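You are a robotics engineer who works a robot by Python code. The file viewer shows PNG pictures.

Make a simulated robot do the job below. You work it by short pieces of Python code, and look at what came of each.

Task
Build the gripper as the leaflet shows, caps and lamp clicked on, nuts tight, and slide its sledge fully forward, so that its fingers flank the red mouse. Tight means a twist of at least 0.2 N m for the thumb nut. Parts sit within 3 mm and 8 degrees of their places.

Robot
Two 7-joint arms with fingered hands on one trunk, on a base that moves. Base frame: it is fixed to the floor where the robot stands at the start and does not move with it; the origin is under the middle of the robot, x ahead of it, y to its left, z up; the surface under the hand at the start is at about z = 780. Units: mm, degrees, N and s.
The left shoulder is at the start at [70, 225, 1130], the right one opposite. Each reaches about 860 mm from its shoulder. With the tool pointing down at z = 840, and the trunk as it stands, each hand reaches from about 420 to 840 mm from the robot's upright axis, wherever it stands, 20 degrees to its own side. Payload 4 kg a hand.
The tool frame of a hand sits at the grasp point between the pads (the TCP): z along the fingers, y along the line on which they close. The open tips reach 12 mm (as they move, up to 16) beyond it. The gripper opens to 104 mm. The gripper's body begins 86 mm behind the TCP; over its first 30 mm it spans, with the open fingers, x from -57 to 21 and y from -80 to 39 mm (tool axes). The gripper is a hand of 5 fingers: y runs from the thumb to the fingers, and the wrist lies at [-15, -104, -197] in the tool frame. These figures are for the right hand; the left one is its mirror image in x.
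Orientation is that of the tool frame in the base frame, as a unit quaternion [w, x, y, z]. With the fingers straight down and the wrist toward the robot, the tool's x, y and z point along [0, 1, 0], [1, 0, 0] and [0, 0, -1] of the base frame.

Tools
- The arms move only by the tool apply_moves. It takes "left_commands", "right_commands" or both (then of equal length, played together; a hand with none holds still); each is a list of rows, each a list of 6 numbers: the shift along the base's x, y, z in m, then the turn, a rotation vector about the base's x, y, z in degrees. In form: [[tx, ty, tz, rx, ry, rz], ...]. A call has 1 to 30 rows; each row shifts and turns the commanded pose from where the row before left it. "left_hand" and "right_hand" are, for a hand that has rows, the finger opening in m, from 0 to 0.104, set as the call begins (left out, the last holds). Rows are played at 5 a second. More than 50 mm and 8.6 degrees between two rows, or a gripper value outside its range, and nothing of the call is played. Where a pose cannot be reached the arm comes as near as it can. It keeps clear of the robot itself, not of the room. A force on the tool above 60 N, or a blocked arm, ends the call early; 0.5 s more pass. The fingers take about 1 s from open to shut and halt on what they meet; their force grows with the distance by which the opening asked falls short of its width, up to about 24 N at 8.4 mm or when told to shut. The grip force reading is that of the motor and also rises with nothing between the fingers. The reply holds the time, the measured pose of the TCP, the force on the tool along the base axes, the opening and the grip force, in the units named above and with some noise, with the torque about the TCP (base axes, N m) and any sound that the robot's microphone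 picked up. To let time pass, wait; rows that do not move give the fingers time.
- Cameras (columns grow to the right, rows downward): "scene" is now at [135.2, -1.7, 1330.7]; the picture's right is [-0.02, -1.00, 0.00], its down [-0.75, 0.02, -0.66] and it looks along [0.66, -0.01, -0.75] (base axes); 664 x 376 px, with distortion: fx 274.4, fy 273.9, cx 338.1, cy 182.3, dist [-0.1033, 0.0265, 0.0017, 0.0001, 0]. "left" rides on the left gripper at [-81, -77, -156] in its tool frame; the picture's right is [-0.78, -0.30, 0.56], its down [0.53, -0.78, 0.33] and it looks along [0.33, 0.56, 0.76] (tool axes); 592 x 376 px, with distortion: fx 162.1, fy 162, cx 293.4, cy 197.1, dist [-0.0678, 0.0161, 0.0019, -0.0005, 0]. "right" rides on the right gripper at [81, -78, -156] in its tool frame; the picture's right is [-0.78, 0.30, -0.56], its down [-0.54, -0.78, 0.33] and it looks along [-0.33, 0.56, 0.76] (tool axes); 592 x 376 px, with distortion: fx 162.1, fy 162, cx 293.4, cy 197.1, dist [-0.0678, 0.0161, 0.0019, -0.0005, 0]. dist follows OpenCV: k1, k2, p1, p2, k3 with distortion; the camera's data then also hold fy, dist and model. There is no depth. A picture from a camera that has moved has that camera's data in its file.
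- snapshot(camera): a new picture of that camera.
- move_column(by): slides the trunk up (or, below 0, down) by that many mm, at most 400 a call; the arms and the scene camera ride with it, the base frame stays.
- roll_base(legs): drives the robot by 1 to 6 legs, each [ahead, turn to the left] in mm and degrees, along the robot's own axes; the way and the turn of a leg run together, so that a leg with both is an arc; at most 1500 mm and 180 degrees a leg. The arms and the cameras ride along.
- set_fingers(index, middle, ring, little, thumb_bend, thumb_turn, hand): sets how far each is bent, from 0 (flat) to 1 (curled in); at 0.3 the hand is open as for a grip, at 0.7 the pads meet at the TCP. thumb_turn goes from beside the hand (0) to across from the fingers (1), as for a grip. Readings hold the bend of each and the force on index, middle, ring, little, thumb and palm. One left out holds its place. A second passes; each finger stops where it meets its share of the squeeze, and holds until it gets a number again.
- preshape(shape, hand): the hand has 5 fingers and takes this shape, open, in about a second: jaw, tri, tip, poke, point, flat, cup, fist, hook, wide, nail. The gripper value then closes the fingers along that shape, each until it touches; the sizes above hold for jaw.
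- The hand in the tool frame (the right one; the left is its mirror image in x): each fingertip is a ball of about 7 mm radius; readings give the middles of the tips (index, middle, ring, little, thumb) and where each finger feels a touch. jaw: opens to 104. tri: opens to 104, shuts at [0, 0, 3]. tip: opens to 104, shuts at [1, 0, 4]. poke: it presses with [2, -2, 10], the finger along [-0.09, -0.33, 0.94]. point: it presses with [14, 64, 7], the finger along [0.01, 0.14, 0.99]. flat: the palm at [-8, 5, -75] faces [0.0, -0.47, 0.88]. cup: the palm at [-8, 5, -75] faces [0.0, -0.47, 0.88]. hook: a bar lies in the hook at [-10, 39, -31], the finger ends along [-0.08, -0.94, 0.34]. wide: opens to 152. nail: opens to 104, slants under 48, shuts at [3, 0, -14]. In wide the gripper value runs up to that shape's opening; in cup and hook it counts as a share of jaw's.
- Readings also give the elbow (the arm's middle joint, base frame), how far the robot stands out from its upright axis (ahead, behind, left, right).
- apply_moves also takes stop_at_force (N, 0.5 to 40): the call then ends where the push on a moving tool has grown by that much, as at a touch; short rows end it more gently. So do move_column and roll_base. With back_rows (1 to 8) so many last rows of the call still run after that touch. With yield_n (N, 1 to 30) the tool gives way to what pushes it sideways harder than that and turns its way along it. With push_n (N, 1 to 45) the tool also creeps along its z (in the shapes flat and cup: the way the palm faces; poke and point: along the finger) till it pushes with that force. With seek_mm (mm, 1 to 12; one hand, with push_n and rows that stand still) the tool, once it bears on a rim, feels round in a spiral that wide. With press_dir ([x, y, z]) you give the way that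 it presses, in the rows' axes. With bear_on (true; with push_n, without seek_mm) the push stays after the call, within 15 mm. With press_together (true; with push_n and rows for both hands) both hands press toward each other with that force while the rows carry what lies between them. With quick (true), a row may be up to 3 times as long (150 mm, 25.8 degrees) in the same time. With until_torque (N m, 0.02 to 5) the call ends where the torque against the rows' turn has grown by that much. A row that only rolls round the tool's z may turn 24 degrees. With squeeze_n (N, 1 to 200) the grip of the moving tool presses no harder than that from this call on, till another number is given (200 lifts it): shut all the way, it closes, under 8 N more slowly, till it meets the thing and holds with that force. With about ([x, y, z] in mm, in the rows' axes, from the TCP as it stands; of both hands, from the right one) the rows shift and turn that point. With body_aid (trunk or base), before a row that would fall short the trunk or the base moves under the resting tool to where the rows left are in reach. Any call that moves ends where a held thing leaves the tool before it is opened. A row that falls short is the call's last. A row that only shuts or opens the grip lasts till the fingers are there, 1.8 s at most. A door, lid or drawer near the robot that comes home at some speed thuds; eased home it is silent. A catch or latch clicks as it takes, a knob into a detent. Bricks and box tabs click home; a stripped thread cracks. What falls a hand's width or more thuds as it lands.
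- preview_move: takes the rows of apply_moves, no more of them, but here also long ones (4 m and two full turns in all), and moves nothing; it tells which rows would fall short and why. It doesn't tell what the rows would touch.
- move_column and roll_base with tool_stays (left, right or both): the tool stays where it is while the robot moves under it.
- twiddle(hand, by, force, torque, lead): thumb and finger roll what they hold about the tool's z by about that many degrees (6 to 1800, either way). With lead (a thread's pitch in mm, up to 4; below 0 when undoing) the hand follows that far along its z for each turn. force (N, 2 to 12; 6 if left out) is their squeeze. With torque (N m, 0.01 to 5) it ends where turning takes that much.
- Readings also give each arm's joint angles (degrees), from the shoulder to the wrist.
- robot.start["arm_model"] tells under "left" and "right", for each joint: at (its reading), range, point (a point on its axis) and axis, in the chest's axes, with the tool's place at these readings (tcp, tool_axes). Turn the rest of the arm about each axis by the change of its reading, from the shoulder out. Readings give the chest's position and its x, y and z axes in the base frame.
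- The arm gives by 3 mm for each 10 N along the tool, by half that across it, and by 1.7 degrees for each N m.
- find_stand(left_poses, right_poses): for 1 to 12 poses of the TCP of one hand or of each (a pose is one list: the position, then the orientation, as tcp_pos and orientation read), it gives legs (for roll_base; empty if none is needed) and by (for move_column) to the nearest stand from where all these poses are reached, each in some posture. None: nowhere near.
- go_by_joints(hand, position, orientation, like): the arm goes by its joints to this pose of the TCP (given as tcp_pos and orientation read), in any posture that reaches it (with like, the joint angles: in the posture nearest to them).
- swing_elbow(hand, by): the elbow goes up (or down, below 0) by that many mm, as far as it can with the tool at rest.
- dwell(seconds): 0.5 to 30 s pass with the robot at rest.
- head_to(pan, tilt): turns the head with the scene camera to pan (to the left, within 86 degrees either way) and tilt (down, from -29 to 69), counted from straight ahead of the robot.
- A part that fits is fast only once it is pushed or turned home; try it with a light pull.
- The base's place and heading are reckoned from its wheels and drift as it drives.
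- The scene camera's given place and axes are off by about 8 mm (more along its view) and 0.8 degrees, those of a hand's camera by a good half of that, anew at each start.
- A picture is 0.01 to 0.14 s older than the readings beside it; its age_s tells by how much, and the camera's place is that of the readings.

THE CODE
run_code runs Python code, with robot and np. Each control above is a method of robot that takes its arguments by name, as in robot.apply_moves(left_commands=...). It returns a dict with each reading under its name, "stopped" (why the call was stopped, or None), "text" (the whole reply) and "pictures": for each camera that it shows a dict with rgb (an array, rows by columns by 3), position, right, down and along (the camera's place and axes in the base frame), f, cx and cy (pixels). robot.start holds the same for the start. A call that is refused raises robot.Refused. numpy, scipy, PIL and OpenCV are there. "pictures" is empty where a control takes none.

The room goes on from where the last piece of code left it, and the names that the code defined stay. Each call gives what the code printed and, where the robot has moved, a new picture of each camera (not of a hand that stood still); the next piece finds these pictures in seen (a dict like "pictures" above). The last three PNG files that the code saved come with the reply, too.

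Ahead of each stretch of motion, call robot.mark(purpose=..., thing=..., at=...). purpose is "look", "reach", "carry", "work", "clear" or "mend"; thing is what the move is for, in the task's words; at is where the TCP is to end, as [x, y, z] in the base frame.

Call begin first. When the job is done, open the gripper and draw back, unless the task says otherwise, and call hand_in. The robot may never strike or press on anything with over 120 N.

Request:
begin()

```text
The code runs in /workdir/runs/start0.
time: 0.0
left_tcp_pos: [440.9, 290.2, 1078.9]
left_orientation: [0.0, 0.707, 0.707, 0.0]
left_contact_force: [-1.1, -0.7, 0.4]
left_ft_torque: [0.05, -0.02, -0.02]
left_gripper_width: 103.7
left_grasp_force: 0.1
left_shape: jaw
left_bend: [0.3, 0.3, 0.3, 0.3, 0.3, 0.97]
left_finger forces: [0.1, 0.0, 0.1, 0.0, 0.0, 0.0]
left_fingertips: [[-5.4, 58.2, 3.5], [11.3, 58.5, 4.0], [28.2, 60.1, -0.2], [42.8, 57.6, -19.6], [-0.3, -59.2, 1.8]]
left_joint angles: [62.2, 60.1, -22.3, 128.3, 71.6, -110.8, 47.2]
left_elbow: [230.4, 506.0, 1065.0]
right_tcp_pos: [582.9, -173.8, 1101.4]
right_orientation: [0.0, 0.707, 0.707, 0.0]
right_contact_force: [0.4, -0.7, 0.4]
right_ft_torque: [-0.05, 0.01, -0.03]
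right_gripper_width: 103.7
right_grasp_force: 0.1
right_shape: jaw
right_bend: [0.3, 0.3, 0.3, 0.3, 0.3, 0.97]
right_finger forces: [0.1, 0.0, 0.0, 0.0, 0.1, 0.0]
right_fingertips: [[6.2, 58.1, 3.1], [-11.7, 58.2, 3.6], [-28.5, 59.1, -0.1], [-42.4, 57.5, -18.3], [0.0, -58.5, 2.2]]
right_joint angles: [86.4, 36.6, -54.0, 99.9, -120.3, 102.7, -130.5]
right_elbow: [348.7, -408.9, 1125.5]
trunk travel left (down, up): [-625.0, 315.0]
robot x, y, heading: [-0.9, -0.7, 0.1]
stands out: [659.0, 270.0, 588.0, 488.0]
chest position: [-0.4, 0.7, 1130.1]
chest axes: [[1.0, 0.0, -0.0002], [0.0, 1.0, -0.0001], [0.0002, 0.0001, 1.0]]
head pan, tilt: [-1.2, 48.8]
at 0 s; pictures: scene, right, left
```

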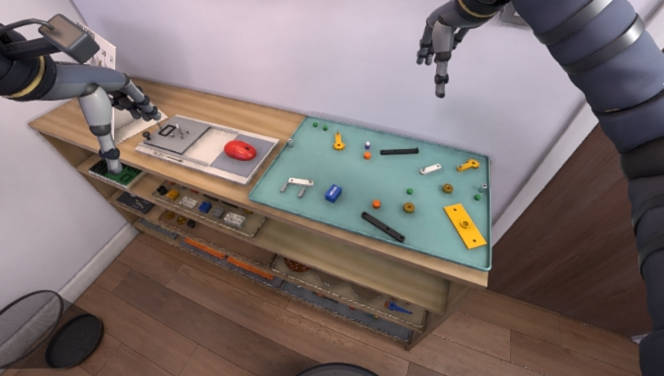

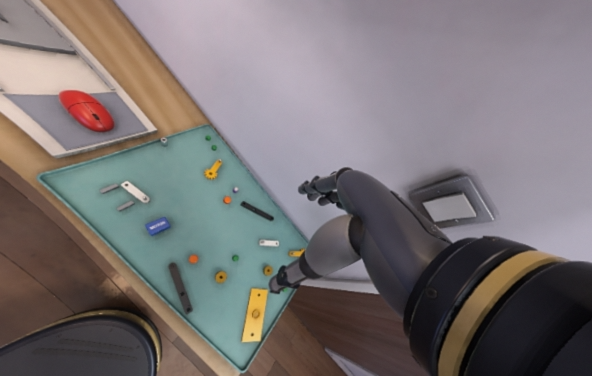

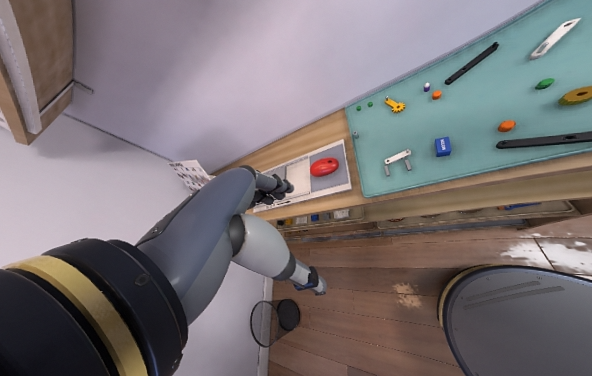

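```python
import cv2, numpy as np
from PIL import Image
print(robot.start.keys())
P=robot.start['pictures']
for k,v in P.items():
    print(k,{a:(b if a!='rgb' else b.shape) for a,b in v.items()})
def crop(p,box,s,name):
    im=Image.fromarray(p['rgb']).crop(box)
    im=im.resize((int(im.width*s),int(im.height*s)),Image.LANCZOS); im.save(name)
crop(P['scene'],(0,0,332,230),4,'a.png')
crop(P['scene'],(240,100,510,290),5,'b.png')
print(robot.start['arm_model'])
```

```text
dict_keys(['stopped', 'text', 'time', 'left_tcp_pos', 'left_orientation', 'left_contact_force', 'left_ft_torque', 'left_gripper_width', 'left_grasp_force', 'left_shape', 'left_bend', 'left_finger forces', 'left_fingertips', 'left_joint angles', 'left_elbow', 'right_tcp_pos', 'right_orientation', 'right_contact_force', 'right_ft_torque', 'right_gripper_width', 'right_grasp_force', 'right_shape', 'right_bend', 'right_finger forces', 'right_fingertips', 'right_joint angles', 'right_elbow', 'trunk travel left (down, up)', 'robot x, y, heading', 'stands out', 'chest position', 'chest axes', 'head pan, tilt', 'pictures', 'arm_model'])
scene {'position': array([ 135.2,   -1.7, 1330.7]), 'right': array([-2.040e-02, -9.998e-01,  1.000e-04]), 'down': array([-0.7529,  0.0153, -0.658 ]), 'along': array([ 0.6579, -0.0135, -0.753 ]), 'f': 274.4, 'cx': 338.1, 'cy': 182.3, 'fy': 273.9, 'dist': array([-1.033e-01,  2.650e-02,  1.700e-03,  1.000e-04,  0.000e+00]), 'model': 'radial', 'age_s': 0.017, 'rgb': (376, 664, 3)}
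right {'position': array([ 504.2,  -92.1, 1255.9]), 'right': array([ 0.2963, -0.776 ,  0.5568]), 'down': array([-0.7767, -0.535 , -0.3324]), 'along': array([ 0.5558, -0.334 , -0.7613]), 'f': 162.1, 'cx': 293.4, 'cy': 197.1, 'fy': 162.0, 'dist': array([-0.0678,  0.0161,  0.0019, -0.0005,  0.    ]), 'model': 'radial', 'age_s': 0.027, 'rgb': (376, 592, 3)}
left {'position': array([ 364.7,  209.1, 1235.3]), 'right': array([-0.2955, -0.7774, -0.5552]), 'down': array([-0.7774,  0.5334, -0.3333]), 'along': array([ 0.5552,  0.3332, -0.7621]), 'f': 162.1, 'cx': 293.4, 'cy': 197.1, 'fy': 162.0, 'dist': array([-0.0678,  0.0161,  0.0019, -0.0005,  0.    ]), 'model': 'radial', 'age_s': 0.024, 'rgb': (376, 592, 3)}
{'left': {'at': [62.19, 60.08, -22.29, 128.29, 71.64, -110.81, 47.22], 'range': [[-66.0, 170.0], [-23.0, 147.0], [-147.0, 147.0], [2.0, 144.0], [-164.0, 164.0], [-115.0, 115.0], [-172.0, 172.0]], 'point': [[69.8, 154.9, 0.1], [69.8, 224.9, 0.1], [113.5, 310.7, -22.9], [229.8, 507.2, -63.3], [274.8, 450.4, 7.3], [336.7, 305.9, 147.8], [369.8, 305.9, 103.9]], 'axis': [[0.0, -1.0, -0.0001], [0.4663, -0.0001, 0.8846], [-0.4412, -0.8668, 0.2325], [0.5326, -0.4614, -0.7095], [-0.2935, 0.6856, -0.6662], [-0.5857, -0.6797, -0.4415], [-0.6019, 0.0, 0.7985]], 'slides': [False, False, False, False, False, False, False], 'tcp': [441.2, 290.9, -49.4], 'tool_axes': [[-0.0006, 1.0, -0.0005], [1.0, 0.0006, 0.0001], [0.0001, -0.0005, -1.0]]}, 'right': {'at': [86.41, 36.58, -53.98, 99.87, -120.27, 102.73, -130.48], 'range': [[-66.0, 170.0], [-23.0, 147.0], [-147.0, 147.0], [2.0, 144.0], [-164.0, 164.0], [-115.0, 115.0], [-172.0, 172.0]], 'point': [[69.8, -155.1, 0.1], [69.8, -225.1, 0.1], [149.1, -284.1, -4.9], [344.6, -408.7, -5.4], [399.2, -344.7, 50.8], [477.8, -188.3, 168.3], [510.9, -188.2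, 124.4]], 'axis': [[0.0, -1.0, -0.0001], [-0.0625, 0.0001, -0.998], [0.8015, -0.5959, -0.0502], [-0.2992, -0.4723, 0.8291], [0.3728, 0.742, 0.5572], [-0.6078, 0.649, -0.4576], [0.6018, 0.0005, -0.7987]], 'slides': [False, False, False, False, False, False, False], 'tcp': [582.2, -173.2, -29.0], 'tool_axes': [[-0.0005, 1.0, 0.0002], [1.0, 0.0005, 0.0], [0.0, 0.0002, -1.0]]}}
at 0 s; pictures: a.png, b.png
```

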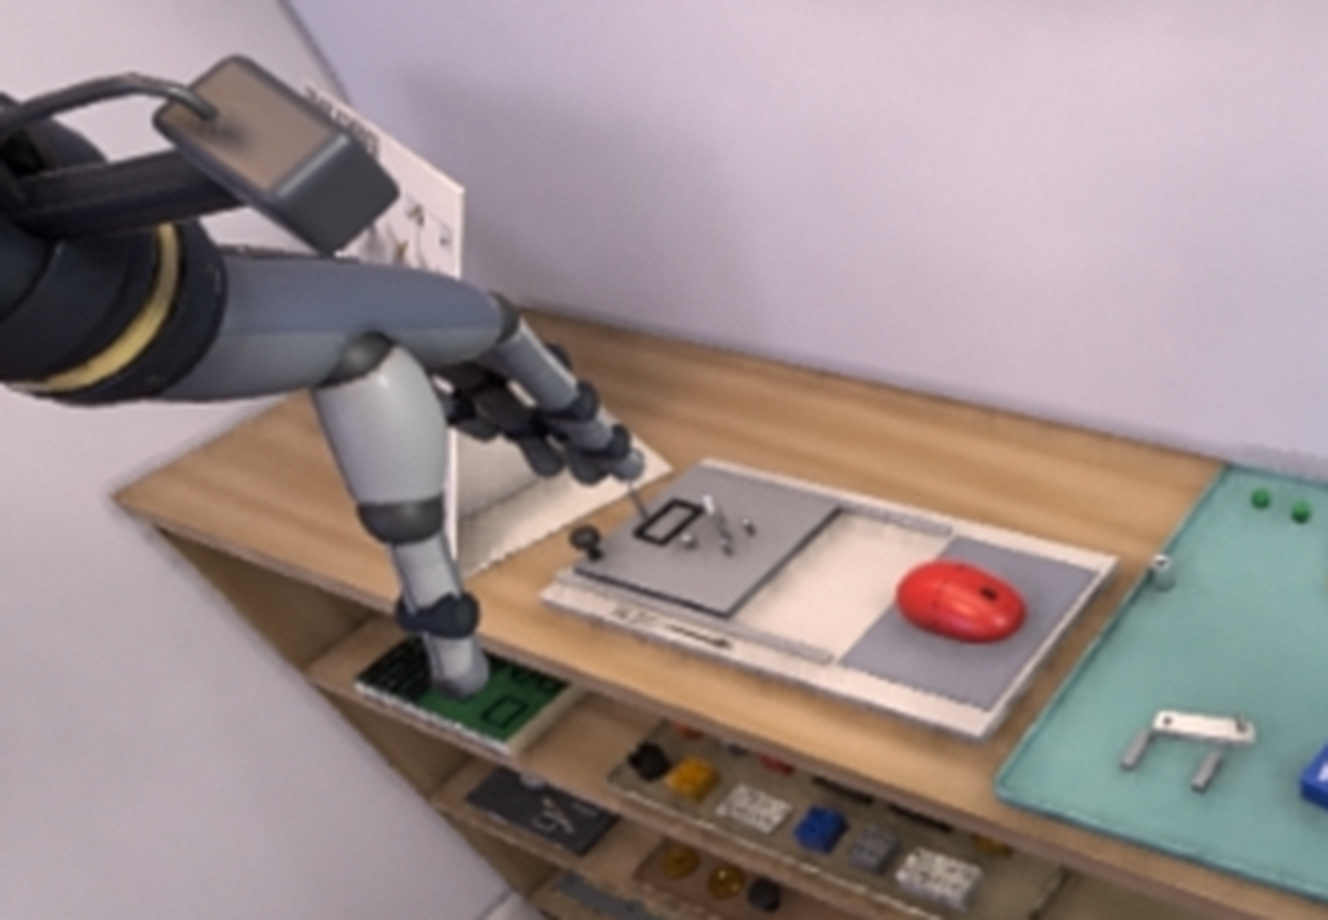

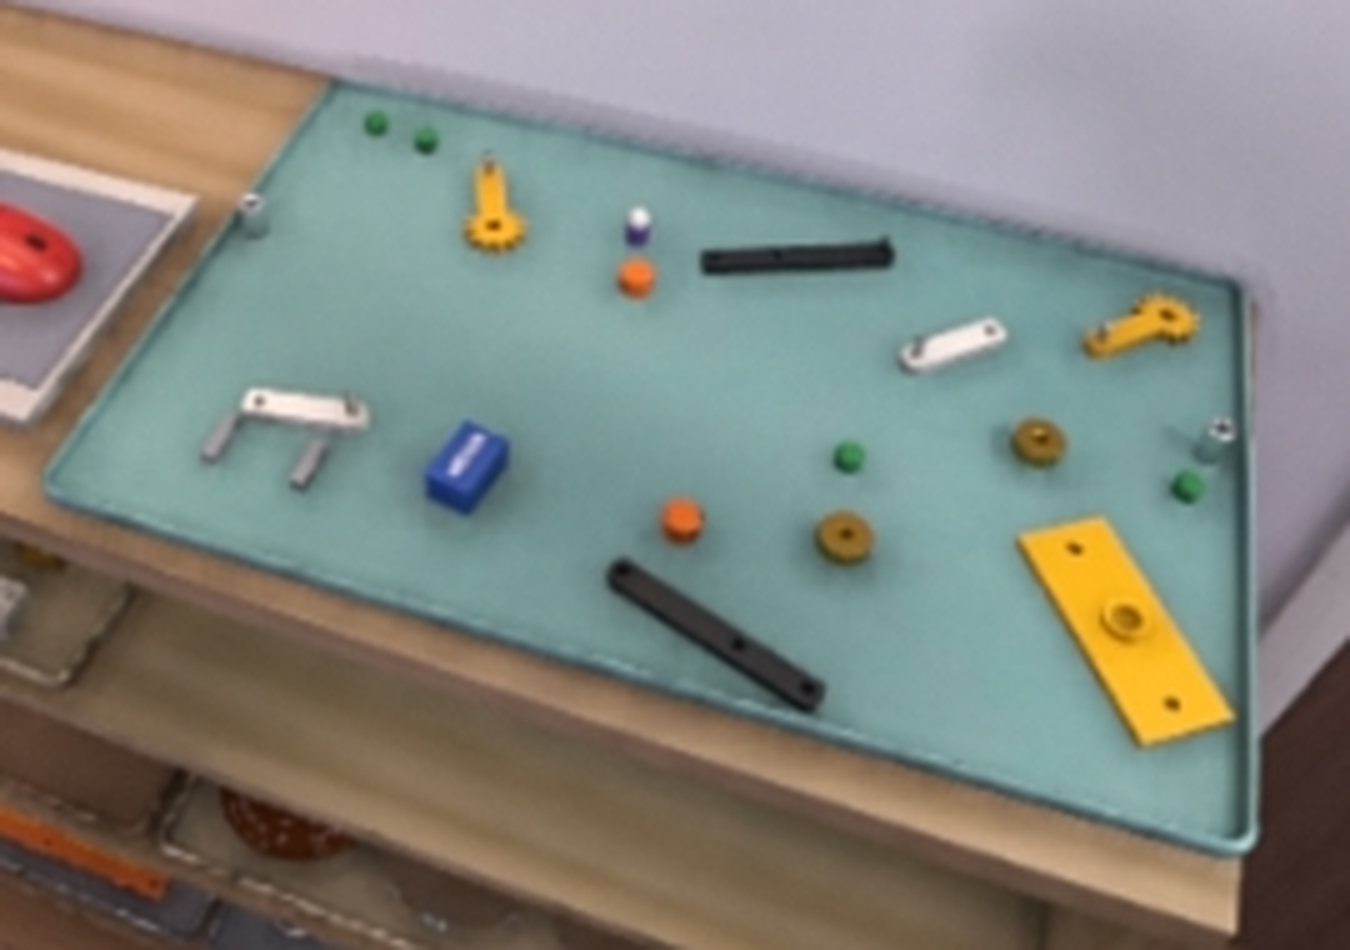

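```python
from scipy.spatial.transform import Rotation as Rot
def K(p): return np.array([[p['f'],0,p['cx']],[0,p.get('fy',p['f']),p['cy']],[0,0,1.]])
def Rm(p): return np.array([p['right'],p['down'],p['along']])
def proj(p,X):
    X=np.asarray(X,float); sh=X.shape[:-1]; X=X.reshape(-1,3)
    c=(X-p['position'])@Rm(p).T
    x=c[:,0]/c[:,2]; y=c[:,1]/c[:,2]
    k1,k2,p1,p2,k3=p['dist']; r2=x*x+y*y
    f=1+k1*r2+k2*r2**2+k3*r2**3
    xd=x*f+2*p1*x*y+p2*(r2+2*x*x); yd=y*f+p1*(r2+2*y*y)+2*p2*x*y
    uv=np.stack([p['f']*xd+p['cx'],p['fy']*yd+p['cy']],-1)
    uv[c[:,2]<=1]=-1e4
    return uv.reshape(sh+(2,))
def ray(p,uv):
    uv=np.asarray(uv,float).reshape(-1,1,2)
    n=cv2.undistortPointsIter(uv,K(p),np.array(p['dist'],float),None,None,(cv2.TERM_CRITERIA_COUNT|cv2.TERM_CRITERIA_EPS,100,1e-10)).reshape(-1,2)
    d=np.c_[n,np.ones(len(n))]@Rm(p)
    return d/np.linalg.norm(d,axis=1,keepdims=True)
def onz(p,uv,z):
    d=ray(p,uv); t=(z-p['position'][2])/d[:,2]
    r=p['position']+d*t[:,None]
    return r[0] if np.ndim(uv)==1 else r
def warp(p,O,ex,ey,w,h,s,interp=cv2.INTER_CUBIC):
    # image: pixel (i,j) -> O + ex*i/s + ey*j/s
    i,j=np.meshgrid(np.arange(int(w*s))/s,np.arange(int(h*s))/s)
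    X=np.asarray(O)[None,None]+i[...,None]*np.asarray(ex)+j[...,None]*np.asarray(ey)
    uv=proj(p,X).astype(np.float32)
    return cv2.remap(p['rgb'],uv[...,0],uv[...,1],interp)
def top(p,x0,x1,y0,y1,z,s,name=None,grid=50):
    # up = +x, left = +y
    im=warp(p,[x1,y1,z],[0,-1,0],[-1,0,0],y1-y0,x1-x0,s).copy()
    if grid:
        for x in np.arange(np.ceil(x0/grid)*grid,x1,grid):
            j=int((x1-x)*s); cv2.line(im,(0,j),(12,j),(255,0,0),1); cv2.putText(im,str(int(x)),(14,j+4),0,0.4,(255,0,0),1)
            for y in np.arange(np.ceil(y0/grid)*grid,y1,grid):
                i=int((y1-y)*s); cv2.drawMarker(im,(i,j),(255,0,255),cv2.MARKER_CROSS,5,1)
        for y in np.arange(np.ceil(y0/grid)*grid,y1,grid):
            i=int((y1-y)*s); cv2.line(im,(i,0),(i,12),(255,0,0),1); cv2.putText(im,str(int(y)),(i-12,24),0,0.4,(255,0,0),1)
    if name: Image.fromarray(im).save(name)
    return im
top(P['scene'],250,950,-450,900,780,1.1,'a.png')
top(P['left'],250,950,-450,900,780,1.1,'b.png')
top(P['right'],250,950,-450,900,780,1.1,'c.png')
```

```text
at 0 s; pictures: a.png, b.png, c.png
```

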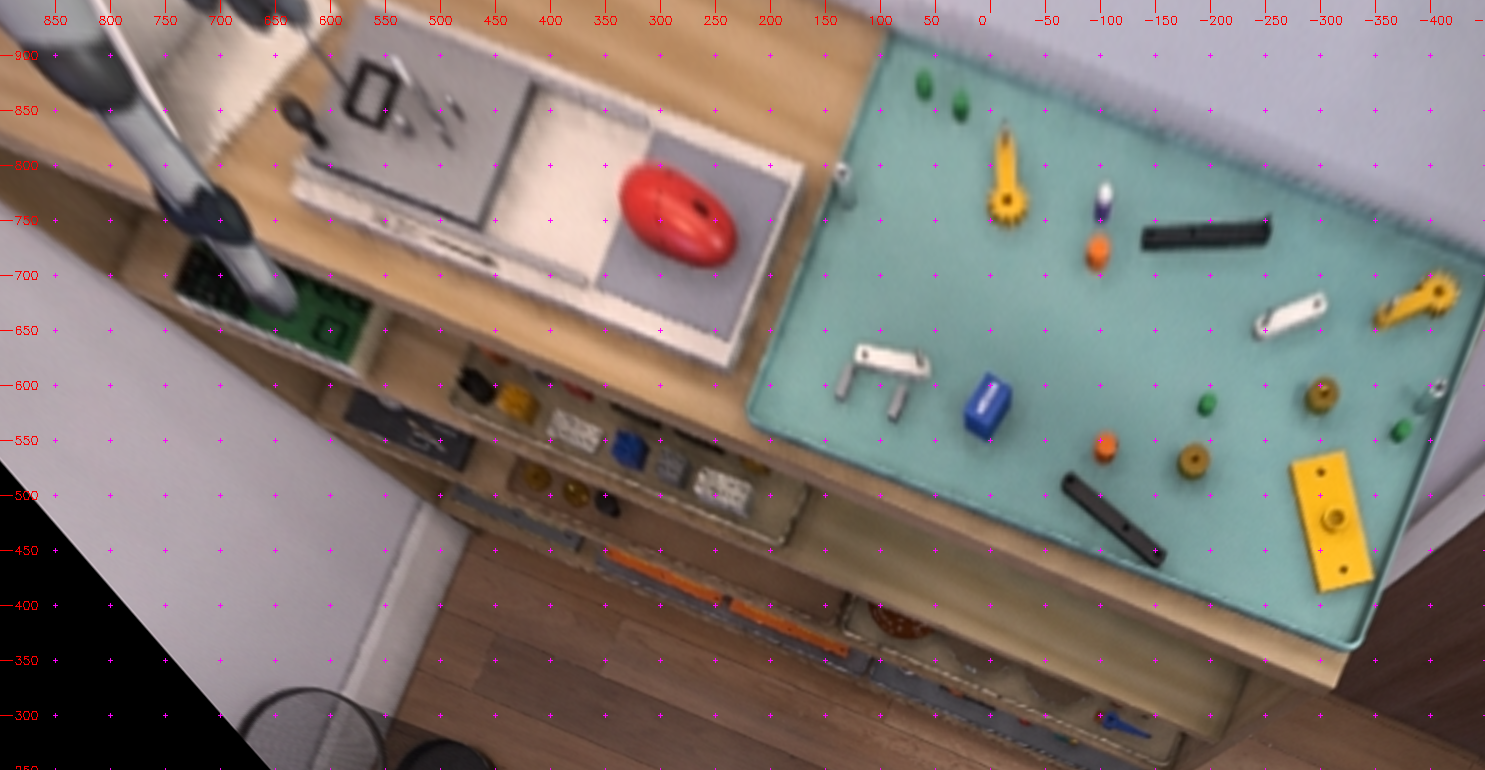

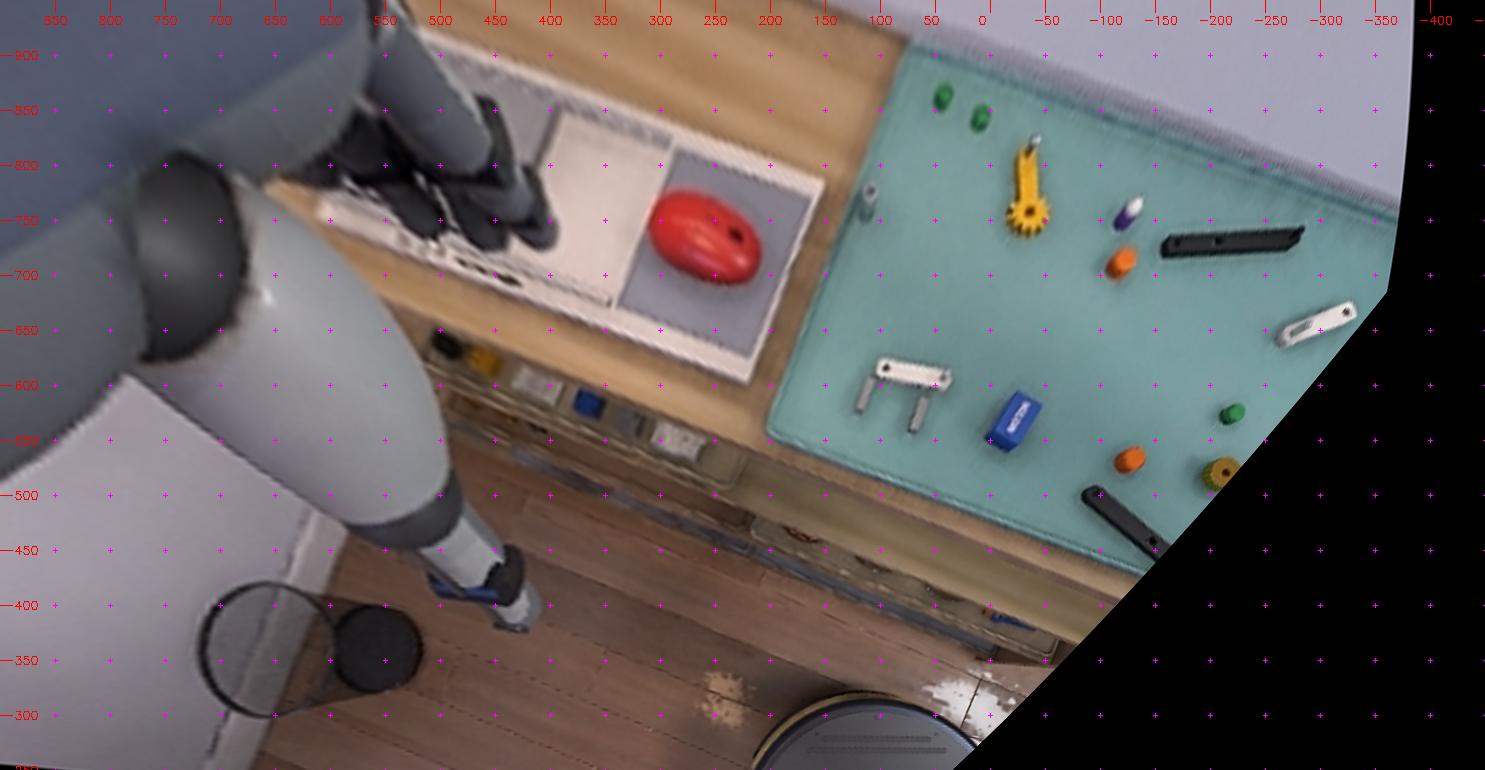

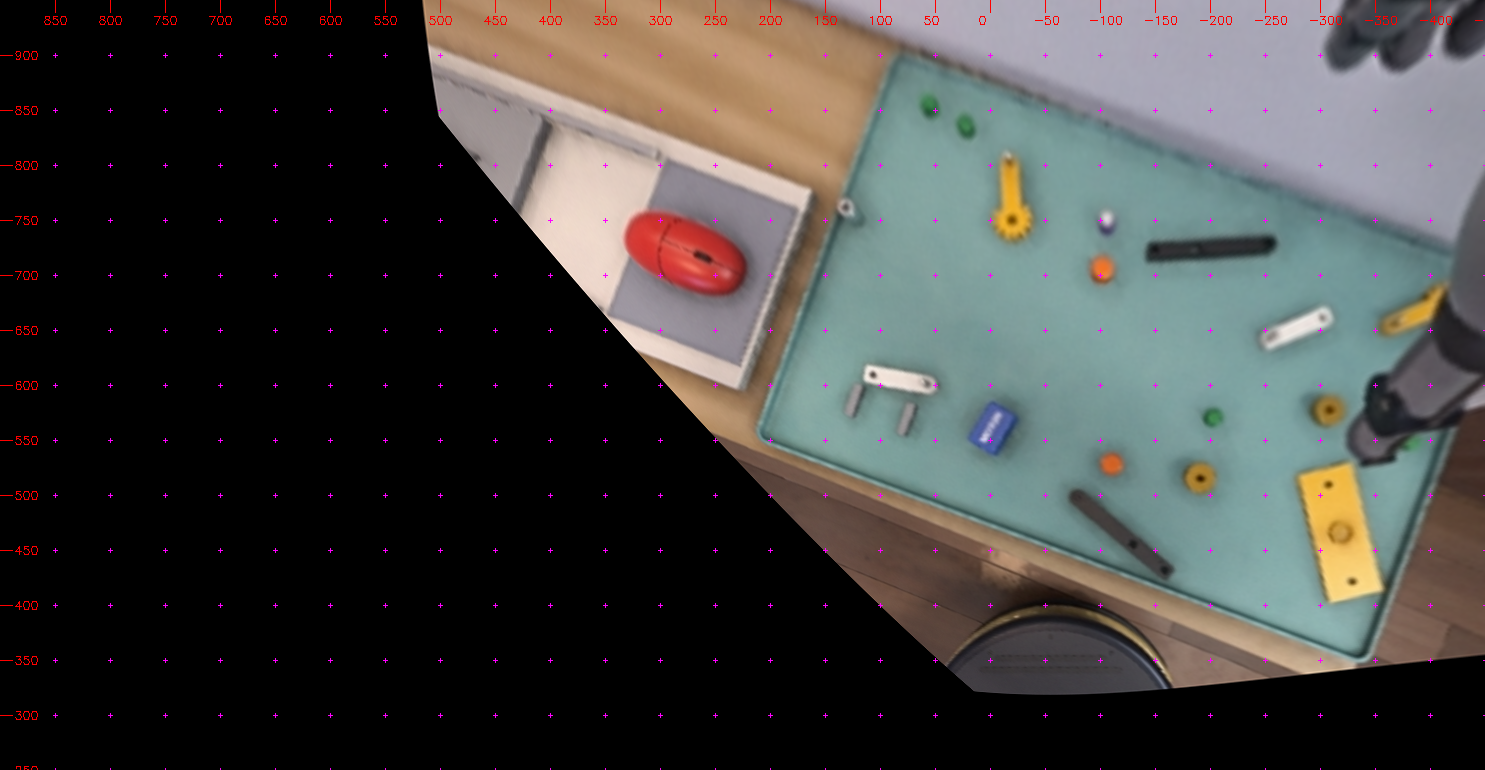

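```python
import time
robot.mark(purpose="look",thing="leaflet",at=[441,290,1079])
r=robot.head_to(pan=50,tilt=30)
print(r['text'])
s=robot.snapshot(camera='scene'); print(s.keys())
p=s['pictures']['scene']
crop(p,(0,0,664,376),2.2,'a.png')
```

```text
time: 1.6
left_tcp_pos: [440.8, 290.2, 1078.9]
left_orientation: [0.0, 0.707, 0.707, 0.0]
left_contact_force: [-0.6, -0.7, 0.3]
left_ft_torque: [0.0, 0.0, -0.04]
left_gripper_width: 103.7
left_grasp_force: 0.1
left_shape: jaw
left_bend: [0.3, 0.3, 0.3, 0.3, 0.3, 0.97]
left_finger forces: [0.1, 0.0, 0.1, 0.1, 0.0, 0.0]
left_fingertips: [[-5.4, 58.2, 3.5], [11.3, 58.5, 4.0], [28.2, 60.1, -0.2], [42.8, 57.6, -19.6], [-0.3, -59.2, 1.8]]
left_joint angles: [62.2, 60.1, -22.3, 128.3, 71.6, -110.8, 47.2]
left_elbow: [230.4, 506.0, 1065.0]
right_tcp_pos: [582.9, -173.8, 1101.4]
right_orientation: [0.0, 0.707, 0.707, 0.0]
right_contact_force: [0.2, 0.4, 0.0]
right_ft_torque: [0.01, 0.0, 0.01]
right_gripper_width: 103.7
right_grasp_force: 0.1
right_shape: jaw
right_bend: [0.3, 0.3, 0.3, 0.3, 0.3, 0.97]
right_finger forces: [0.1, 0.0, 0.1, 0.1, 0.0, 0.1]
right_fingertips: [[6.2, 58.1, 3.1], [-11.7, 58.2, 3.6], [-28.5, 59.1, -0.1], [-42.4, 57.5, -18.3], [0.0, -58.5, 2.2]]
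right_joint angles: [86.4, 36.6, -54.0, 99.9, -120.3, 102.7, -130.5]
right_elbow: [348.7, -408.9, 1125.5]
trunk travel left (down, up): [-625.0, 315.0]
robot x, y, heading: [-0.9, -0.7, 0.1]
stands out: [659.0, 270.0, 588.0, 488.0]
chest position: [-0.4, 0.7, 1130.1]
chest axes: [[1.0, 0.0, -0.0002], [0.0, 1.0, -0.0001], [0.0002, 0.0001, 1.0]]
head pan, tilt: [50.1, 29.9]
dict_keys(['stopped', 'text', 'taken', 'pictures'])
at 2 s; pictures: scene, a.png
```

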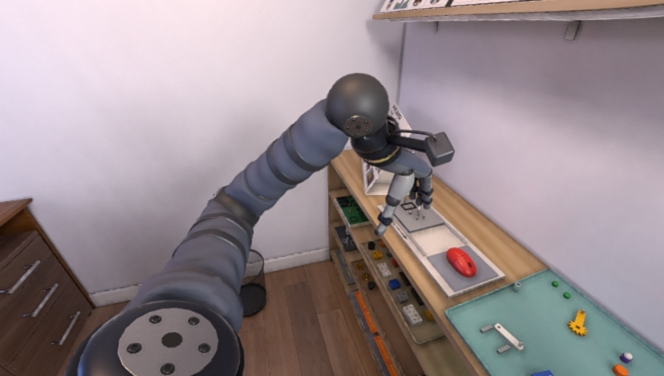

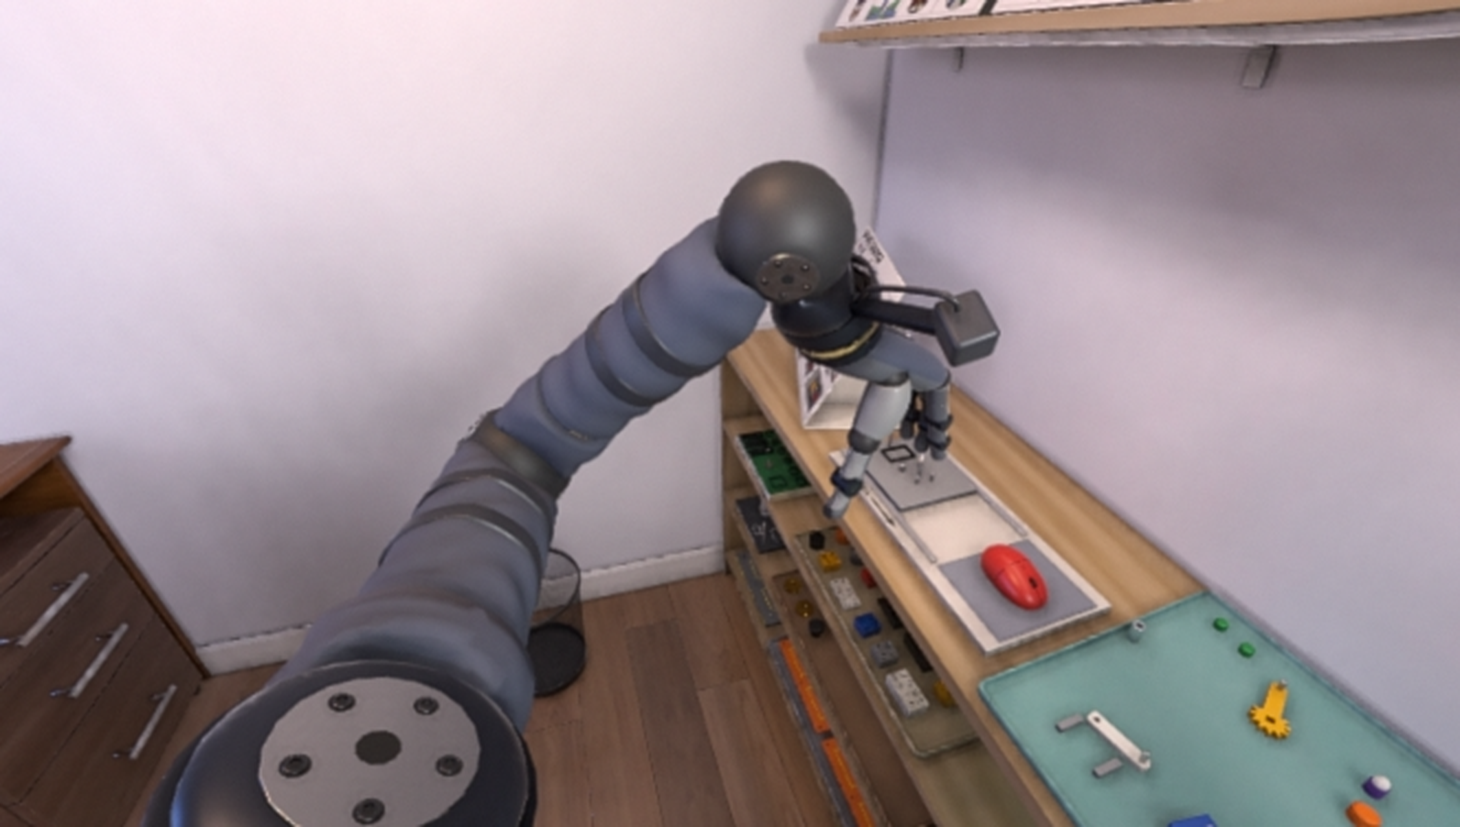

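```python
p2=p
def tri(obs):
    A=np.zeros((3,3)); b=np.zeros(3)
    for q,uv in obs:
        d=ray(q,uv)[0]; M=np.eye(3)-np.outer(d,d); A+=M; b+=M@q['position']
    X=np.linalg.solve(A,b)
    return X,[np.round(proj(q,X)-uv,1) for q,uv in obs]
print(p2['position'])
print(onz(P['scene'],[114,143],780),onz(p2,[366,194],780),onz(P['scene'],[168,117],780))
crop(P['left'],(150,140,260,220),10,'a.png')
crop(p2,(340,90,450,230),7,'b.png')
crop(P['left'],(0,0,200,200),5,'c.png')
print('table corner',onz(P['scene'],[28,124],780),onz(p2,[330,161],780),onz(P['scene'],[488,278],780))
print('basket',onz(p2,[247,300],0))
print('wall floor',onz(p2,[95,308],0),onz(p2,[328,259],0))
```

```text
[ 114.2   76.3 1361.5]
[805.44175512 724.10071146 780.        ] [788.04354637 708.86017193 780.        ] [939.98660928 589.49938696 780.        ]
table corner [ 933.71409786 1142.07099888  780.        ] [ 867.73289286 1038.1151099   780.        ] [ 342.17098525 -322.01193506  780.        ]
basket [ 350.7085456  1180.72411471    0.        ]
wall floor [-389.6318996 1677.5883178    0.       ] [ 916.3060186  1139.97929332    0.        ]
at 2 s; pictures: a.png, b.png, c.png
```

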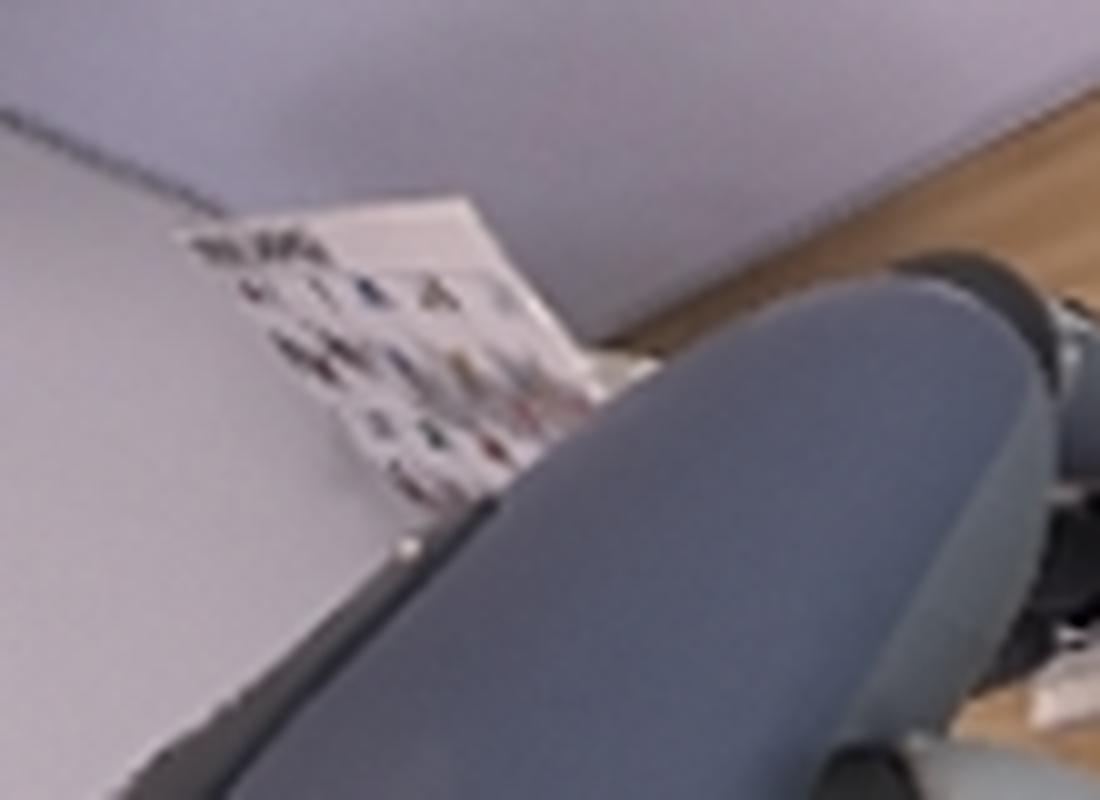

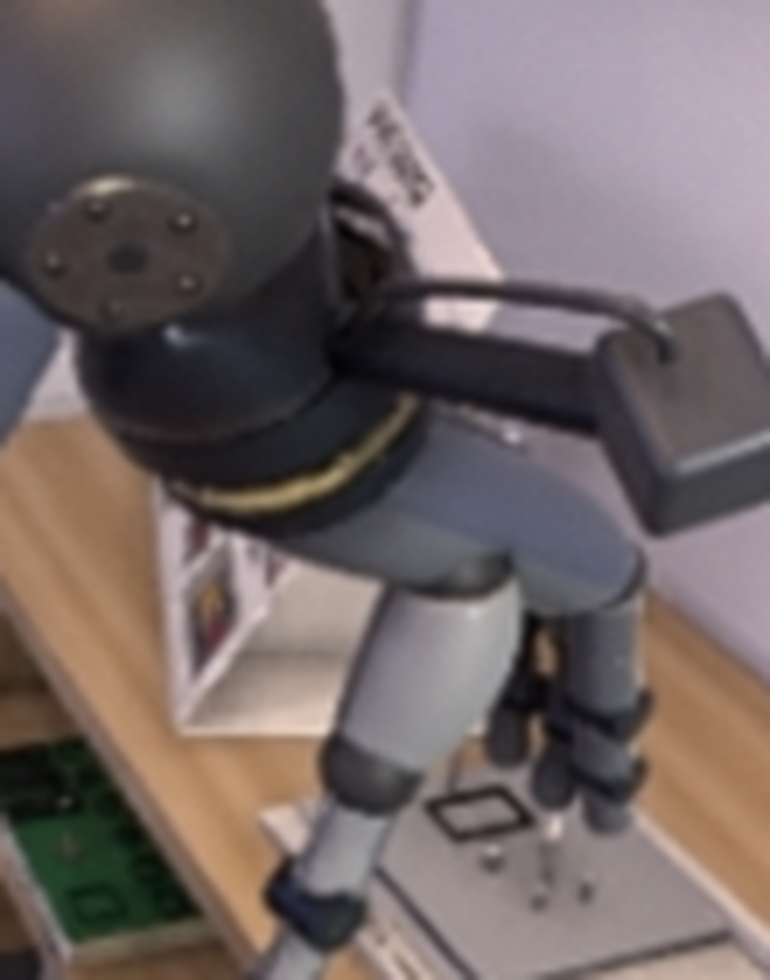

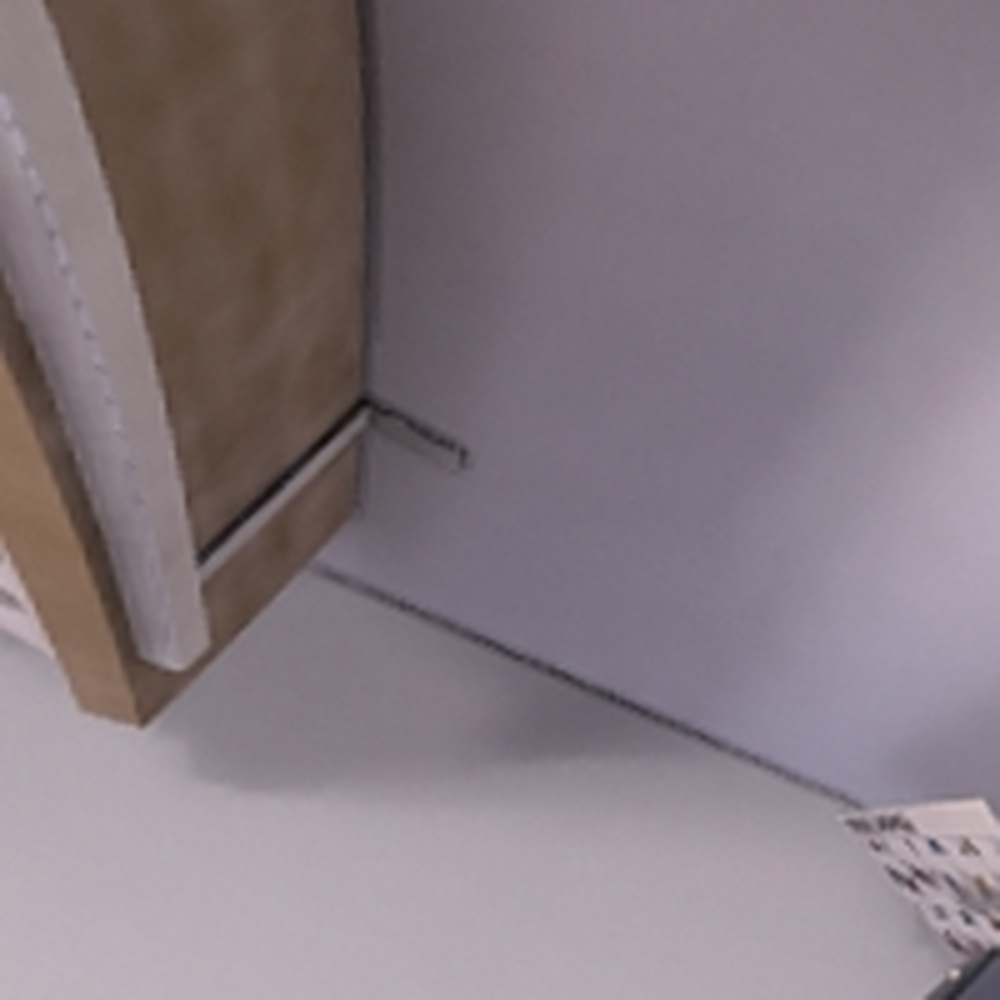

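```python
print('shelf corner',tri([(p2,[373,18]),(P['left'],[28,145])]))
print('leaflet top left',tri([(p2,[395,103]),(P['left'],[167,163])]))
print('leaflet top right',tri([(P['scene'],[116,47]),(P['left'],[196.5,160])]))
print('drawers',onz(p2,[60,370],0))
AM=robot.start['arm_model']
from scipy.optimize import least_squares
def rodr(a,t):
    Kk=np.array([[0,-a[2],a[1]],[a[2],0,-a[0]],[-a[1],a[0],0]])
    return np.eye(3)+np.sin(t)*Kk+(1-np.cos(t))*Kk@Kk
MM={}
for h in AM:
    m=AM[h]; ax=np.array(m['axis']); ax/=np.linalg.norm(ax,axis=1,keepdims=True)
    MM[h]=dict(at=np.array(m['at']),rng=np.array(m['range']),pt=np.array(m['point']),ax=ax,tcp=np.array(m['tcp']),R=np.array(m['tool_axes']).T)
def fk(h,q,full=False):
    m=MM[h]; R=np.eye(3); t=np.zeros(3); pts=[];axs=[]
    for i in range(7):
        pts.append(R@m['pt'][i]+t); axs.append(R@m['ax'][i])
        Ri=rodr(m['ax'][i],np.radians(q[i]-m['at'][i])); ti=m['pt'][i]-Ri@m['pt'][i]
        t=R@ti+t; R=R@Ri
    if full: return R@m['tcp']+t,R@m['R'],np.array(pts),np.array(axs)
    return R@m['tcp']+t,R@m['R']
for h in MM:
    pt=MM[h]['pt']; print(h,np.linalg.norm(pt[3]-pt[1]),np.linalg.norm(pt[5]-pt[3]), MM[h]['R'].T@(pt[5]-MM[h]['tcp']))
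    print(fk(h,np.zeros(7),True))
```

```text
shelf corner (array([1089.99813872, 1013.19287409, 1408.0666513 ]), [array([-1.1,  0.7]), array([-1.1, -1.7])])
leaflet top left (array([1198.33796998,  936.24137663, 1032.87518154]), [array([-0.5,  0.4]), array([-0.3, -0.6])])
leaflet top right (array([ 827.42552094,  550.8375705 , 1069.74469   ]), [array([0.5, 2.6]), array([-1.6, -1.5])])
drawers [-531.34223467 1370.36510007    0.        ]
left 330.6249385633213 310.6646262450877 [  14.9641  -104.47128 -197.21795]
(array([  34.76414372,  210.08727395, -860.32134884]), array([[-1.60564707e-04,  7.98725722e-01, -6.01695782e-01],
       [ 1.00000029e+00,  1.90828293e-04, -1.35308435e-05],
       [ 1.04091153e-04, -6.01695566e-01, -7.98725514e-01]]), array([[ 6.98000000e+01,  1.54900000e+02,  1.00000000e-01],
       [ 6.97938085e+01,  2.24900000e+02,  1.03734213e-01],
       [ 6.98424831e+01,  2.24900053e+02, -9.88928699e+01],
       [ 8.98435354e+01,  2.24997789e+02, -3.29912454e+02],
       [ 6.99091272e+01,  2.24929028e+02, -4.29100229e+02],
       [ 6.99852462e+01,  2.25028989e+02, -6.39936882e+02],
       [ 7.00009026e+01,  2.25041900e+02, -6.94917056e+02]]), array([[ 0.00000000e+00, -9.99999995e-01, -9.99999995e-05],
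       [ 9.99999966e-01, -1.15662770e-05,  2.60049686e-04],
       [-2.35431639e-04, -1.59780467e-04,  9.99999960e-01],
       [ 4.11521066e-05, -9.99999986e-01, -1.60120783e-04],
       [-2.53605856e-04, -1.75091551e-04,  9.99999953e-01],
       [ 1.01254737e-04, -9.99999984e-01, -1.47135470e-04],
       [-1.98971039e-04, -1.42235232e-04,  9.99999970e-01]]))
right 330.5363066290903 310.6285402212746 [ -15.00834 -104.40755 -197.30302]
(array([  34.33575214, -210.03369234, -860.22246252]), array([[-4.09621638e-05,  7.98680634e-01, -6.01755200e-01],
       [ 1.00000014e+00,  9.57010762e-05,  5.89482601e-05],
       [ 1.04669454e-04, -6.01755337e-01, -7.98680610e-01]]), array([[ 6.98000000e+01, -1.55100000e+02,  1.00000000e-01],
       [ 6.98069863e+01, -2.25099999e+02,  9.34383144e-02],
       [ 6.97903923e+01, -2.25116983e+02, -9.88736746e+01],
       [ 8.98464050e+01, -2.25017543e+02, -3.29835590e+02],
       [ 6.97660493e+01, -2.25033086e+02, -4.28993944e+02],
       [ 6.97610035e+01, -2.24957742e+02, -6.39814162e+02],
       [ 6.96955159e+01, -2.24983227e+02, -6.94794386e+02]]), array([[ 0.00000000e+00, -9.99999995e-01, -9.99999995e-05],
       [-9.99999994e-01,  2.11383802e-07, -1.13748272e-04],
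       [ 1.67490201e-04,  1.56379857e-04, -9.99999974e-01],
       [ 2.64748541e-05, -9.99999985e-01, -1.70325329e-04],
       [ 7.99806877e-05,  1.84167373e-04, -9.99999980e-01],
       [ 1.02704595e-05, -9.99999984e-01, -1.79606633e-04],
       [ 2.41361062e-05,  1.44028745e-04, -9.99999989e-01]]))
at 2 s; pictures: none, as the robot has not moved
```

```python
def Rz(d): return rodr([0,0,1],np.radians(d))
def Rx(d): return rodr([1,0,0],np.radians(d))
def Ry(d): return rodr([0,1,0],np.radians(d))
R0=np.array([[0,1,0],[1,0,0],[0,0,-1.]]).T
def Rdown(psi): return Rz(psi)@R0
Rzero={h:fk(h,np.zeros(7))[1] for h in MM}
def ik_all(h,pos,R,n=72):
    # pos,R in chest frame -> list of (q, elbow, margin)
    sg=1 if h=='left' else -1
    S=np.array([69.8,225*sg,0]); W=pos+R@np.array([15*sg,-104.4,-197.3]); d=W-S; L=np.linalg.norm(d)
    a=np.hypot(20,330); b=np.hypot(20,310)
    c=(L*L-a*a-b*b)/(2*a*b)
    if abs(c)>1: return []
    q4=np.degrees(np.arccos(c)+np.arctan2(20,330)+np.arctan2(20,310))
    w=np.array([20,0,-330])+Ry(-q4)@np.array([-20,0,-310])
    e1=w/np.linalg.norm(w); e2=np.array([0,1.,0]); A=np.c_[e1,e2,np.cross(e1,e2)]
    f1=d/L; g=np.cross([0,0,1.],f1); g/=np.linalg.norm(g); g2=np.cross(f1,g)
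    out=[]; rng=MM[h]['rng']
    for ph in np.linspace(-np.pi,np.pi,n,endpoint=False):
        f2=g*np.cos(ph)+g2*np.sin(ph); Rs=np.c_[f1,f2,np.cross(f1,f2)]@A.T
        y,x,z=Rot.from_matrix(Rs).as_euler('YXZ',degrees=True)
        Rw=(Rs@Ry(-q4)).T@R@Rzero[h].T
        z1,y1,z2=Rot.from_matrix(Rw).as_euler('ZYZ',degrees=True)
        el=S+Rs@np.array([20,0,-330])
        for (yy,xx,zz) in ((y,x,z),(y+180,180-x,z+180)):
            for (za,ya,zb) in ((z1,y1,z2),(z1+180,-y1,z2+180)):
                q=np.array([-yy,xx*sg,zz*sg,q4,za*sg,-ya,zb*sg]); q=(q+180)%360-180
                mg=min((q-rng[:,0]).min(),(rng[:,1]-q).min())
                if mg>0: out.append((q,el,mg))
    return out
# test
for h in MM:
    pos,R=fk(h,MM[h]['at']); s=ik_all(h,pos,R,360)
    b=min(s,key=lambda t:np.abs(t[0]-MM[h]['at']).max()); print(h,np.round(b[0],1),MM[h]['at'])
def reach(h,X,R,stand,zc,n=24,minel=900):
    x,y,hd=stand; Rb=Rz(hd)
    s=ik_all(h,Rb.T@(np.array(X)-[x,y,zc]),Rb.T@R,n)
    sg=1 if h=='left' else -1
    s=[t for t in s if t[1][2]+zc>minel and (t[1][1]*sg>170 or t[1][0]>250)]
    return max([t[2] for t in s],default=-1)
pts={'sledge':(820,510),'cap1':(855,55),'armA':(770,-15),'lamp':(745,-105),'fingA':(725,-200),'linkA':(650,-275),'armB':(670,-385),'spacer':(575,-400),'plate':(465,-318),'fingB':(465,-120),'servo':(560,0),'linkB':(605,80),'sp2':(755,120)}
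def table(stand,zc,hs=('right','left')):
    psis=range(-180,180,15)
    print(' '*14+''.join('%5d'%p for p in psis))
    for h in hs:
        for k,(x,y) in pts.items():
            m=[reach(h,(x,y,800),Rdown(p),stand,zc) for p in psis]
            if max(m)>0: print('%-6s%-8s'%(h,k)+''.join('%5d'%v if v>0 else '    .' for v in m))
table((227,343,0),1100)
```

```text
left [  62.    59.7  -21.9  128.3   71.5 -111.2   47.1] [  62.19   60.08  -22.29  128.29   71.64 -110.81   47.22]
right [  86.7   36.7  -54.3   99.9 -120.   102.5 -130.4] [  86.41   36.58  -53.98   99.87 -120.27  102.73 -130.48]
               -180 -165 -150 -135 -120 -105  -90  -75  -60  -45  -30  -15    0   15   30   45   60   75   90  105  120  135  150  165
right sledge      .    .    .    .    .    .    .    .    .    .    .    5   11   15   18   20   20   18   13    .    .    .    .    .
right cap1        .    .    .   11   14   20   23   23   30   36   40   50   51   54   60   62   51   48   41   26    .    .    .    .
right armA       14   10   12   15   18   18   16   22   29   32   34   34   36   40   45   52   52   48   40   33   24   20   14   11
right lamp       18   18   14   17   16   15   21   28   31   36   35   37   41   46   52   54   50   41   35   25   20   14   12   12
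right fingA      16   25   25   20   18   21   28   31   37   43   44   47   52   59   54   51   46   33   24   12    .    .    .    8
right linkA      26   33   28   26   25   26   28   43   42   42   45   46   47   47   49   49   37   25   17    9    .    2    9   15
right armB        .    .   10   39   41   40   43   47   57   57   55   60   50   35    .    .    .    .    .    .    .    .    .    .
right spacer     11   34   43   42   39   46   47   45   44   45   43   42   47   47   32    .    .    .    .    .    .    .    .    .
right plate      38   38   35   35   35   31   29   28   29   32   35   35   36   34   33   37   40   35   30   25   24   25   29   34
right fingB      26   21   16   11    6    2    .    .    .    .    .    3    8   13   18   23   27   31   34   35   36   34   33   30
right servo      18   14   12   10    8    8    6    1    .    .    .    .    .    3    7   13   18   23   27   30   29   25   27   22
right linkB      21   17   15   15   15   14   13   10    6    2    .    .    .    2    6   11   16   21   26   31   35   32   32   26
right sp2        16   14   14   14   16   18   21   20   19   26   28   26   26   28   32   37   43   50   51   41   38   29   22   20
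left  sledge      3    7   14   25   33   40   50   53   58   51   46   43   41   38   36   28   22   23   20   16   12   11    8    5
left  linkB       .    .    .    2    8   11   13   13   12    9    5    0    .    .    .    .    .    .    .    .    .    .    .    .
left  sp2         .    .    .    .    .    6   12   15   16   15   12    8    3    .    .    .    .    .    .    .    .    .    .    .
at 2 s; pictures: none, as the robot has not moved
```

```python
TH=-20.2
nn=np.array([np.cos(np.radians(TH)),np.sin(np.radians(TH))]); tt=np.array([-nn[1],nn[0]])
def rngs(h,X,stand,zc,mg=6):
    ps=[p for p in range(-180,180,15) if reach(h,X,Rdown(p),stand,zc,n=18)>mg]
    return ps
for v0 in (380,450,520):
  for hd in (0,15,30):
    xy=nn*100+tt*v0; stand=(xy[0],xy[1],hd)
    print(v0,hd,np.round(xy))
    for k in ('sledge','armB','spacer','plate','fingB','servo','linkB','cap1'):
        X=(*pts[k],800); ps=rngs('right',X,stand,1100)
        print('   %-7s'%k,''.join('#' if p in ps else ('|' if p==0 else '.') for p in range(-180,180,15)))
```

```text
380 0 [225. 322.]
   sledge  ............#######.....
   armB    ..#############.........
   spacer  ################........
   plate   ########################
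   fingB   ####........|###########
   servo   ######......|..#########
   linkB   #########...|..#########
   cap1    ...#################....
380 15 [225. 322.]
   sledge  .........############...
   armB    .##############.........
   spacer  ################.......#
   plate   ########################
   fingB   ###.........############
   servo   #####.......|..#########
   linkB   #####.......|...########
   cap1    ########################
380 30 [225. 322.]
   sledge  .....###################
   armB    .#############..........
   spacer  ##############..........
   plate   ########################
   fingB   ###........#############
   servo   ###.........|..#########
   linkB   ####........|....#######
   cap1    ########################
450 0 [249. 388.]
   sledge  ..........###########...
   armB    ...##########...........
   spacer  .#############..........
   plate   ########################
   fingB   #####.....##############
   servo   ######......|###########
   linkB   #######.....|.##########
   cap1    ..###################...
450 15 [249. 388.]
   sledge  ......##################
   armB    ...##########...........
   spacer  .############...........
   plate   ########################
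   fingB   #####.....##############
   servo   ####........|.##########
   linkB   #####.......|..#########
   cap1    ########################
450 30 [249. 388.]
   sledge  ########################
   armB    ...#########|...........
   spacer  ..##########|...........
   plate   ################.....###
   fingB   ######.#################
   servo   ####........|###########
   linkB   ####........|..#########
   cap1    ########################
520 0 [273. 453.]
   sledge  .......################.
   armB    ....#######.|...........
   spacer  ...#########|...........
   plate   ###############.......##
   fingB   ########################
   servo   ######......############
   linkB   #######.....|###########
   cap1    .####################...
520 15 [273. 453.]
   sledge  ########################
   armB    ....#######.|...........
   spacer  ...########.|...........
   plate   ##############.........#
   fingB   ########################
   servo   #####......#############
   linkB   #####.......|.##########
   cap1    ########################
520 30 [273. 453.]
   sledge  ########################
   armB    .....#####..|...........
   spacer  ....######..|...........
   plate   #############...........
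   fingB   #############...########
   servo   #####.....##############
   linkB   ####........|###########
   cap1    ########################
at 2 s; pictures: none, as the robot has not moved
```

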